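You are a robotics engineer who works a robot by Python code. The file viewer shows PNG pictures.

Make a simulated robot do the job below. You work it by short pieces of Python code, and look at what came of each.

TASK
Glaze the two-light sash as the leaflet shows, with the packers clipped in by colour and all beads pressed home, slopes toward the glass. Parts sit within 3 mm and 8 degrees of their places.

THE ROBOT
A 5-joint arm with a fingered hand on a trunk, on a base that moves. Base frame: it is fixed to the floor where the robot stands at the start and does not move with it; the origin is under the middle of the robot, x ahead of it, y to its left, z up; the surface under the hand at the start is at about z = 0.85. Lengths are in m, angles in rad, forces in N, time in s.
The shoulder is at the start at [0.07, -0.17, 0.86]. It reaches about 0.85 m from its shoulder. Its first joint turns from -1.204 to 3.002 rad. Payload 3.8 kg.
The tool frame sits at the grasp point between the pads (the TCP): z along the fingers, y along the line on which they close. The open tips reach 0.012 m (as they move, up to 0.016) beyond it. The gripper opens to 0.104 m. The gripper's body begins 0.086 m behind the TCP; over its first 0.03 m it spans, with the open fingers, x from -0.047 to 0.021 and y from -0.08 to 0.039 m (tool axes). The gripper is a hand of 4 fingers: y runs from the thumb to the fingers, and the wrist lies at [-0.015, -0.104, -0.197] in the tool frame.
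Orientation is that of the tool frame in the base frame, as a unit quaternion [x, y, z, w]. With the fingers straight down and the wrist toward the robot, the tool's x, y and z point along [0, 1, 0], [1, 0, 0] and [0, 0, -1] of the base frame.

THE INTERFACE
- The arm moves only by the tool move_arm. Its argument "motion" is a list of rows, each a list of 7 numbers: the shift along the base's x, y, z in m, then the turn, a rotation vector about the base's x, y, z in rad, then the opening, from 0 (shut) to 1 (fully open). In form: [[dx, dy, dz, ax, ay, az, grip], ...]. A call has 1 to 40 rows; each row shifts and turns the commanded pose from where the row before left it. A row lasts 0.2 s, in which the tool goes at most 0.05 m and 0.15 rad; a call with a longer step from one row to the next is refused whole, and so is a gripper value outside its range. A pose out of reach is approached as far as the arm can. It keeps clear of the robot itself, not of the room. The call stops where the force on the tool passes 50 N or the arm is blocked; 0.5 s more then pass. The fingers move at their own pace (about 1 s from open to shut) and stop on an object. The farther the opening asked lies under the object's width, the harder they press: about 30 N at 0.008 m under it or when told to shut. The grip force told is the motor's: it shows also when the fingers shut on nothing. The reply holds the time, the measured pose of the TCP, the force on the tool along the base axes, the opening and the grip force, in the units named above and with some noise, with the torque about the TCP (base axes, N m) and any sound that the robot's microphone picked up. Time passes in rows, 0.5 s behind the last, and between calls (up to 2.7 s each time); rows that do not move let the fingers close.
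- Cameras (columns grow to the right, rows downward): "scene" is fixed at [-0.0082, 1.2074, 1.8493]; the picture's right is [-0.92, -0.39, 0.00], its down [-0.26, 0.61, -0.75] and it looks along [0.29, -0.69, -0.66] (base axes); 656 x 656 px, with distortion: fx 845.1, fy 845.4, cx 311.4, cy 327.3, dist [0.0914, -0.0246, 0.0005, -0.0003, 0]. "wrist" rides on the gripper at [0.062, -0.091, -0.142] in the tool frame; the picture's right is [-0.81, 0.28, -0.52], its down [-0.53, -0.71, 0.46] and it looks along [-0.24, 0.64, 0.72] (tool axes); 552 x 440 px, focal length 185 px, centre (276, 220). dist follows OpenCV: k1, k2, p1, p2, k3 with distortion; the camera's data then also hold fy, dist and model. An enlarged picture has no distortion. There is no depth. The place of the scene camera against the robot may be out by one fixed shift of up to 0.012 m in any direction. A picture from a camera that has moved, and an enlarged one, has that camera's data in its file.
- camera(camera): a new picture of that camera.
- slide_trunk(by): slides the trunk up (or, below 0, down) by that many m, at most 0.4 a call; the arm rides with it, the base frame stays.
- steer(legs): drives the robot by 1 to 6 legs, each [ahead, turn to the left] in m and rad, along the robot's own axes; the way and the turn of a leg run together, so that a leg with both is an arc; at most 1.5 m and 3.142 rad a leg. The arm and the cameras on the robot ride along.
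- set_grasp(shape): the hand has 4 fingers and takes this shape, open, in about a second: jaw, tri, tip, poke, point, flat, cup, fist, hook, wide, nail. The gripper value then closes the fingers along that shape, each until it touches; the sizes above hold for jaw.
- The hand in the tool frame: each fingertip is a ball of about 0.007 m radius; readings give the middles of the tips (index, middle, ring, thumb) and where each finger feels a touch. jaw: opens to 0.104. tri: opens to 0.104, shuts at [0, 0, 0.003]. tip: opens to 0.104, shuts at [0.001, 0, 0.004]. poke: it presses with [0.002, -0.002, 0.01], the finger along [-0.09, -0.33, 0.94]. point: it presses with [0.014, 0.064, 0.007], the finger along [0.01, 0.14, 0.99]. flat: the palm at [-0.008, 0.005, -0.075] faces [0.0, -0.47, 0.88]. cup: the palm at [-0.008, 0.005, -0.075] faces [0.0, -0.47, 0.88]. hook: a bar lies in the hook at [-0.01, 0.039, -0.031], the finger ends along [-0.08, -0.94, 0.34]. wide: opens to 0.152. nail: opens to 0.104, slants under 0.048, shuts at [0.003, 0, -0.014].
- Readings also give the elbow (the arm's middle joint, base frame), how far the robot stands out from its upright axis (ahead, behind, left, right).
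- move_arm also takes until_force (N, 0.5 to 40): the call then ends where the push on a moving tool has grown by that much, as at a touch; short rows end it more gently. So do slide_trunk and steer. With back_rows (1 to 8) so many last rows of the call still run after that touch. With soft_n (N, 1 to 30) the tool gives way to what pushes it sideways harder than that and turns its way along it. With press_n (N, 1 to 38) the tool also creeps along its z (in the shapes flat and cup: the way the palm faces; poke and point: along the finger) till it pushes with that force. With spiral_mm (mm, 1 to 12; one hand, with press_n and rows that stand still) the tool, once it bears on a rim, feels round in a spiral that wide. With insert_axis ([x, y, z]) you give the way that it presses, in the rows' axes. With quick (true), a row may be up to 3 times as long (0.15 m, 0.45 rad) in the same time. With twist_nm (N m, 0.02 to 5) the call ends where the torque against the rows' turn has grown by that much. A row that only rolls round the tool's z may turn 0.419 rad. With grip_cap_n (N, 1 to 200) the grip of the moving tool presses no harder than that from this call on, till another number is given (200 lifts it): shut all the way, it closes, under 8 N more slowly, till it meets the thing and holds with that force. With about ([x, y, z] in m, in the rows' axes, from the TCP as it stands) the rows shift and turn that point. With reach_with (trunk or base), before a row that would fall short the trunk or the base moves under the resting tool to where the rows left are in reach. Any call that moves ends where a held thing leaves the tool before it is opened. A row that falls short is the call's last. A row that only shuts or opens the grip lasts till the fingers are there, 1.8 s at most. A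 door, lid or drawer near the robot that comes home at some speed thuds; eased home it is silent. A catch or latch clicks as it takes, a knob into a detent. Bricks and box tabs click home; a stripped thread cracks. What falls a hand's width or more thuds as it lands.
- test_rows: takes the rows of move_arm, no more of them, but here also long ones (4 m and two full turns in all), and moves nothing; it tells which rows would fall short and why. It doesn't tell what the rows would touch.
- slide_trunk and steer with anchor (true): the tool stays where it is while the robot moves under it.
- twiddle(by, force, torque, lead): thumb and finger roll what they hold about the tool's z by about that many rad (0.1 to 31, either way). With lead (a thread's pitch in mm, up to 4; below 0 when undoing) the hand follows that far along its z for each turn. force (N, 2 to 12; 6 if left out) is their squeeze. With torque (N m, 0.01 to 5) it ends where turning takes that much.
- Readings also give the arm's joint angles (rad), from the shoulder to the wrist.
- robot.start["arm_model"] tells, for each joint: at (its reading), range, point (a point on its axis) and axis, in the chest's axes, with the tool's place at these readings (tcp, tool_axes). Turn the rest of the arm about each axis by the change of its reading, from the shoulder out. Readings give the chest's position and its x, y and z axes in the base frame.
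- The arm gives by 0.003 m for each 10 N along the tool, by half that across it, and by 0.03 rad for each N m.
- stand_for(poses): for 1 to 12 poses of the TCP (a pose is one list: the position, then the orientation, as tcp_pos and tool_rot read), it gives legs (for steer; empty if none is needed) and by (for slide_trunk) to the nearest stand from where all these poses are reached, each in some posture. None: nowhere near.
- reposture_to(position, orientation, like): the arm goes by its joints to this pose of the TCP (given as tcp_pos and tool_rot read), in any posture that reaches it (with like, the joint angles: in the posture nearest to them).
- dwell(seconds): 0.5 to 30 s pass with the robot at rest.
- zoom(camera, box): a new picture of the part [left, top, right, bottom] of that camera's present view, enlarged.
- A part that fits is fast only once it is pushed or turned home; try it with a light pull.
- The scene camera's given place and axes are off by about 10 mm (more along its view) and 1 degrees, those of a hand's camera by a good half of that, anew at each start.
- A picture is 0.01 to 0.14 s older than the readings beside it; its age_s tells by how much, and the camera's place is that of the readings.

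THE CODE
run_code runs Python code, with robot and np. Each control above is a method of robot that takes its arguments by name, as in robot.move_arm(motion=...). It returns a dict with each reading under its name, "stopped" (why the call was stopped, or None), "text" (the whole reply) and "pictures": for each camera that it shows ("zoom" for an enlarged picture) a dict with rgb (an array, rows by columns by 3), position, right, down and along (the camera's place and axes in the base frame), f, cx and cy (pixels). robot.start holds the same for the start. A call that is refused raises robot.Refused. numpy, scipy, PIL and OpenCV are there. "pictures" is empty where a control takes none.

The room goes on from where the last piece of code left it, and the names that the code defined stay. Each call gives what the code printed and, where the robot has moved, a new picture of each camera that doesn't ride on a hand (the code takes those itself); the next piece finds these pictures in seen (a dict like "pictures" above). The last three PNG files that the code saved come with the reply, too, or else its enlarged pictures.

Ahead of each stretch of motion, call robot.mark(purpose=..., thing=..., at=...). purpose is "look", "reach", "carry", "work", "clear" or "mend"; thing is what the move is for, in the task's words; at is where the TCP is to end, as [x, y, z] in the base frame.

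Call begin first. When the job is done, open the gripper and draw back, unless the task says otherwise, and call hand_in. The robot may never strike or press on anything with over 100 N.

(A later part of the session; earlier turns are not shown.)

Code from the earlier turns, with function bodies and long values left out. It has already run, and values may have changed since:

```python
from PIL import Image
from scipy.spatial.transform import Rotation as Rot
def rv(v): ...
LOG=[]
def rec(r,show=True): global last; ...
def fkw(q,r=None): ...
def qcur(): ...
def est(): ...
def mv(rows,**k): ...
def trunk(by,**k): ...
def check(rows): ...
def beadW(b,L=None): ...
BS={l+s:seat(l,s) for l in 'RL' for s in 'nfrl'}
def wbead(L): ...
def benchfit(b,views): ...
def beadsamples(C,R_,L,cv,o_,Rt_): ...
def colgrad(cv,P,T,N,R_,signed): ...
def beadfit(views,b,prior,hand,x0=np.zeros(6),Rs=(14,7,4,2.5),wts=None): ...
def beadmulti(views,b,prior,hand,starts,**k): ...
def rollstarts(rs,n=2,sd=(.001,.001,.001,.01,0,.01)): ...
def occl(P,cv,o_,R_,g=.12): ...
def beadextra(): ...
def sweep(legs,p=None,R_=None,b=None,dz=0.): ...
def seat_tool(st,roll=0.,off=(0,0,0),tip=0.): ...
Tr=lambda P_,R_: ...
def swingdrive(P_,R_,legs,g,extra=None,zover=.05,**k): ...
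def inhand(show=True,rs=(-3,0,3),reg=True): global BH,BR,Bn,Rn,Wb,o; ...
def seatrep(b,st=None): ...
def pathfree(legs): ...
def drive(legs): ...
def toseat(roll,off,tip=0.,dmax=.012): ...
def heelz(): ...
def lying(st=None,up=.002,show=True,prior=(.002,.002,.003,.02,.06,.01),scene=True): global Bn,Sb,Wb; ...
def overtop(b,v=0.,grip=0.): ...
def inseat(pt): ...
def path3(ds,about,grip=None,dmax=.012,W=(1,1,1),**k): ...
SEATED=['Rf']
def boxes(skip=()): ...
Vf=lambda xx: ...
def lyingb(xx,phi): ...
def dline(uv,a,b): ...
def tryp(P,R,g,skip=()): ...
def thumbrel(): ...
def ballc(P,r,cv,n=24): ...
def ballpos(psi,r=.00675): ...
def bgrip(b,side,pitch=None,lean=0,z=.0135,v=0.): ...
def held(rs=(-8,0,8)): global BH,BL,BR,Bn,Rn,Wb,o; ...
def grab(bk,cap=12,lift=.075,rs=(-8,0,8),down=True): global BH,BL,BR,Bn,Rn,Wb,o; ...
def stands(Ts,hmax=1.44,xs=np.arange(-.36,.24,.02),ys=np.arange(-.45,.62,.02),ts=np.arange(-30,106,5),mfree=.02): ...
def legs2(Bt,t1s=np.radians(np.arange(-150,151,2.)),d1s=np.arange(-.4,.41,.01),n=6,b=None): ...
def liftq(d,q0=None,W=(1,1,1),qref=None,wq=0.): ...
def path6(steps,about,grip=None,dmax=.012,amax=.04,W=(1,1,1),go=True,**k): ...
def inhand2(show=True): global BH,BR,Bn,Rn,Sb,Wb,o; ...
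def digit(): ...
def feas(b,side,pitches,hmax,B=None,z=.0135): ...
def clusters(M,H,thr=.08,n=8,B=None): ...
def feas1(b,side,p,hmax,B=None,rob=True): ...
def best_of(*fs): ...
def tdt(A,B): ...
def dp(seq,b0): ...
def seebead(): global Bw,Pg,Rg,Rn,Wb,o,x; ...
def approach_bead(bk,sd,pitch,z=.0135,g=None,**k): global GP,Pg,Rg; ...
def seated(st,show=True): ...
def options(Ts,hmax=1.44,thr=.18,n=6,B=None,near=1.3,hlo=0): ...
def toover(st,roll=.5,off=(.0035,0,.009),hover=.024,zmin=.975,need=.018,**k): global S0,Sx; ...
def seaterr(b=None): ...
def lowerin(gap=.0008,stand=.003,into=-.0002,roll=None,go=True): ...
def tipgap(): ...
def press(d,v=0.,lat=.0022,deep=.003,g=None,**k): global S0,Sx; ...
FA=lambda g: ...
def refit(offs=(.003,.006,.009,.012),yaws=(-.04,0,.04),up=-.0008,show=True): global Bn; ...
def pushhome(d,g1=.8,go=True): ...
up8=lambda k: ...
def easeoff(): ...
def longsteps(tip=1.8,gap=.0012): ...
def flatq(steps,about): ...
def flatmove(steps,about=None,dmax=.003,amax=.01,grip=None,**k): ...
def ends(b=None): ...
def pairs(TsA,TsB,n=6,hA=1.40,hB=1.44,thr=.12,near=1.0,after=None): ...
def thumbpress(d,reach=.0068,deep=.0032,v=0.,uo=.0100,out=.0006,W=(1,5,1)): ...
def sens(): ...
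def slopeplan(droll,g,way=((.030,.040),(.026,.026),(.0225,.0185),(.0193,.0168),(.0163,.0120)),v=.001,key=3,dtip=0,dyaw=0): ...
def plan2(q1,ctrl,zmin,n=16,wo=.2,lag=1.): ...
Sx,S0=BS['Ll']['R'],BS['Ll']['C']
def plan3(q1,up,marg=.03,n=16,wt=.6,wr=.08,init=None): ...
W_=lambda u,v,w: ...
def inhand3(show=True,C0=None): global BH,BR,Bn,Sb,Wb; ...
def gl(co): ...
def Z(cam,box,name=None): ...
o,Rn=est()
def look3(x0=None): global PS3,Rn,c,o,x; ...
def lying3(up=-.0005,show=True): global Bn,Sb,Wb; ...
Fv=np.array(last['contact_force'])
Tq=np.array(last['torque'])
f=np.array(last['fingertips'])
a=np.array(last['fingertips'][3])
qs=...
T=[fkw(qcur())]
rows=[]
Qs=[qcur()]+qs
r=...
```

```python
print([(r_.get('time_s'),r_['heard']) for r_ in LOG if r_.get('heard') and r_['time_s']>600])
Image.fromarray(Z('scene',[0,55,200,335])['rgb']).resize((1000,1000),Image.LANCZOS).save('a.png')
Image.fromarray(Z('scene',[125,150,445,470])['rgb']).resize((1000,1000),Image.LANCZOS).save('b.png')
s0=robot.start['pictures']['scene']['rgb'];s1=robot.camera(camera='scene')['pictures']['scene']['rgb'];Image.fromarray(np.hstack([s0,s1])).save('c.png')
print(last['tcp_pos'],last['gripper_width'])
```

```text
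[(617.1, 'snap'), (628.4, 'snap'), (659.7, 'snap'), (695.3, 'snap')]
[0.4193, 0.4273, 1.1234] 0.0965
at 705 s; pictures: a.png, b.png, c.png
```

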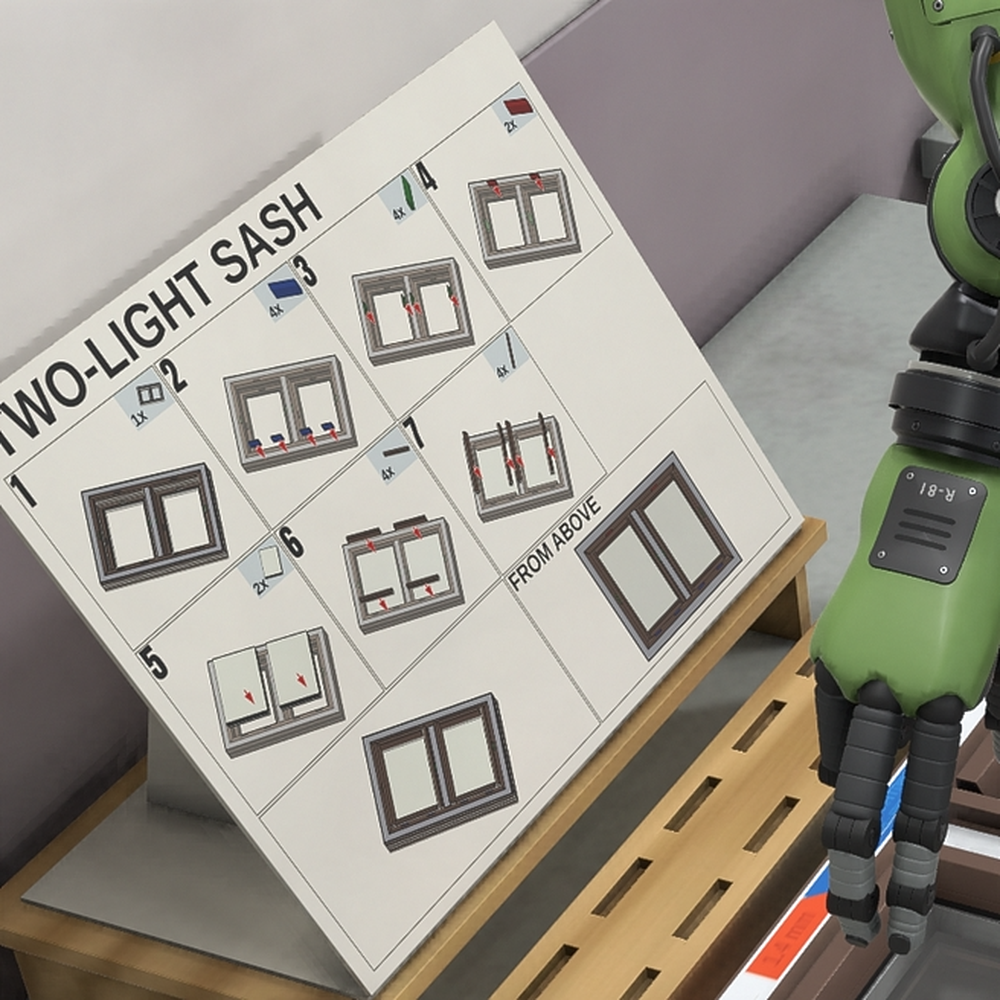

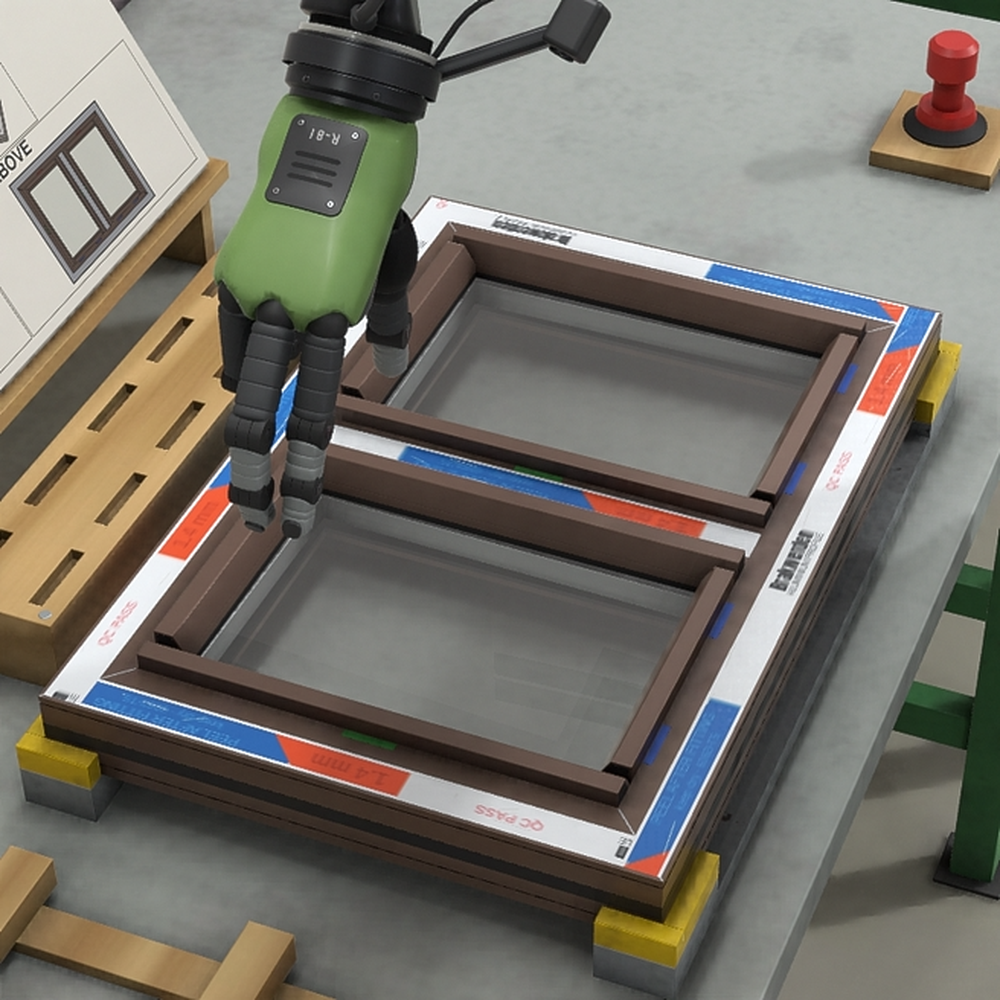

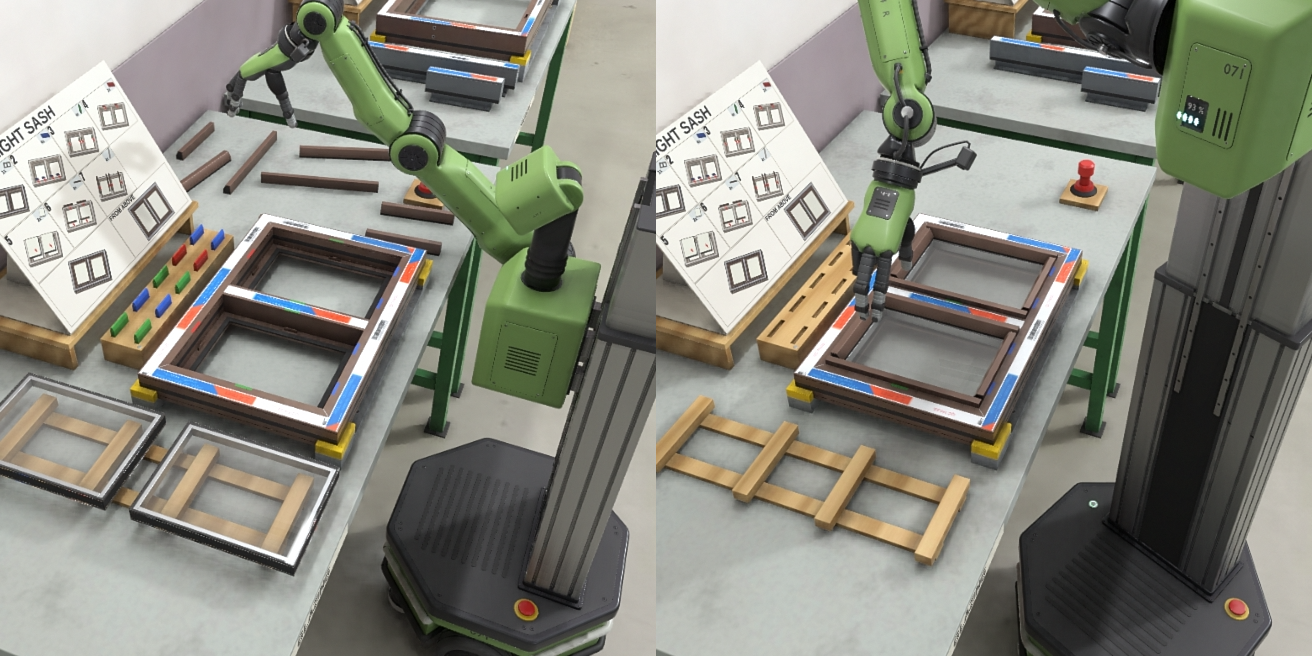

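Request:
hand_in()

```text
Handed in.
```

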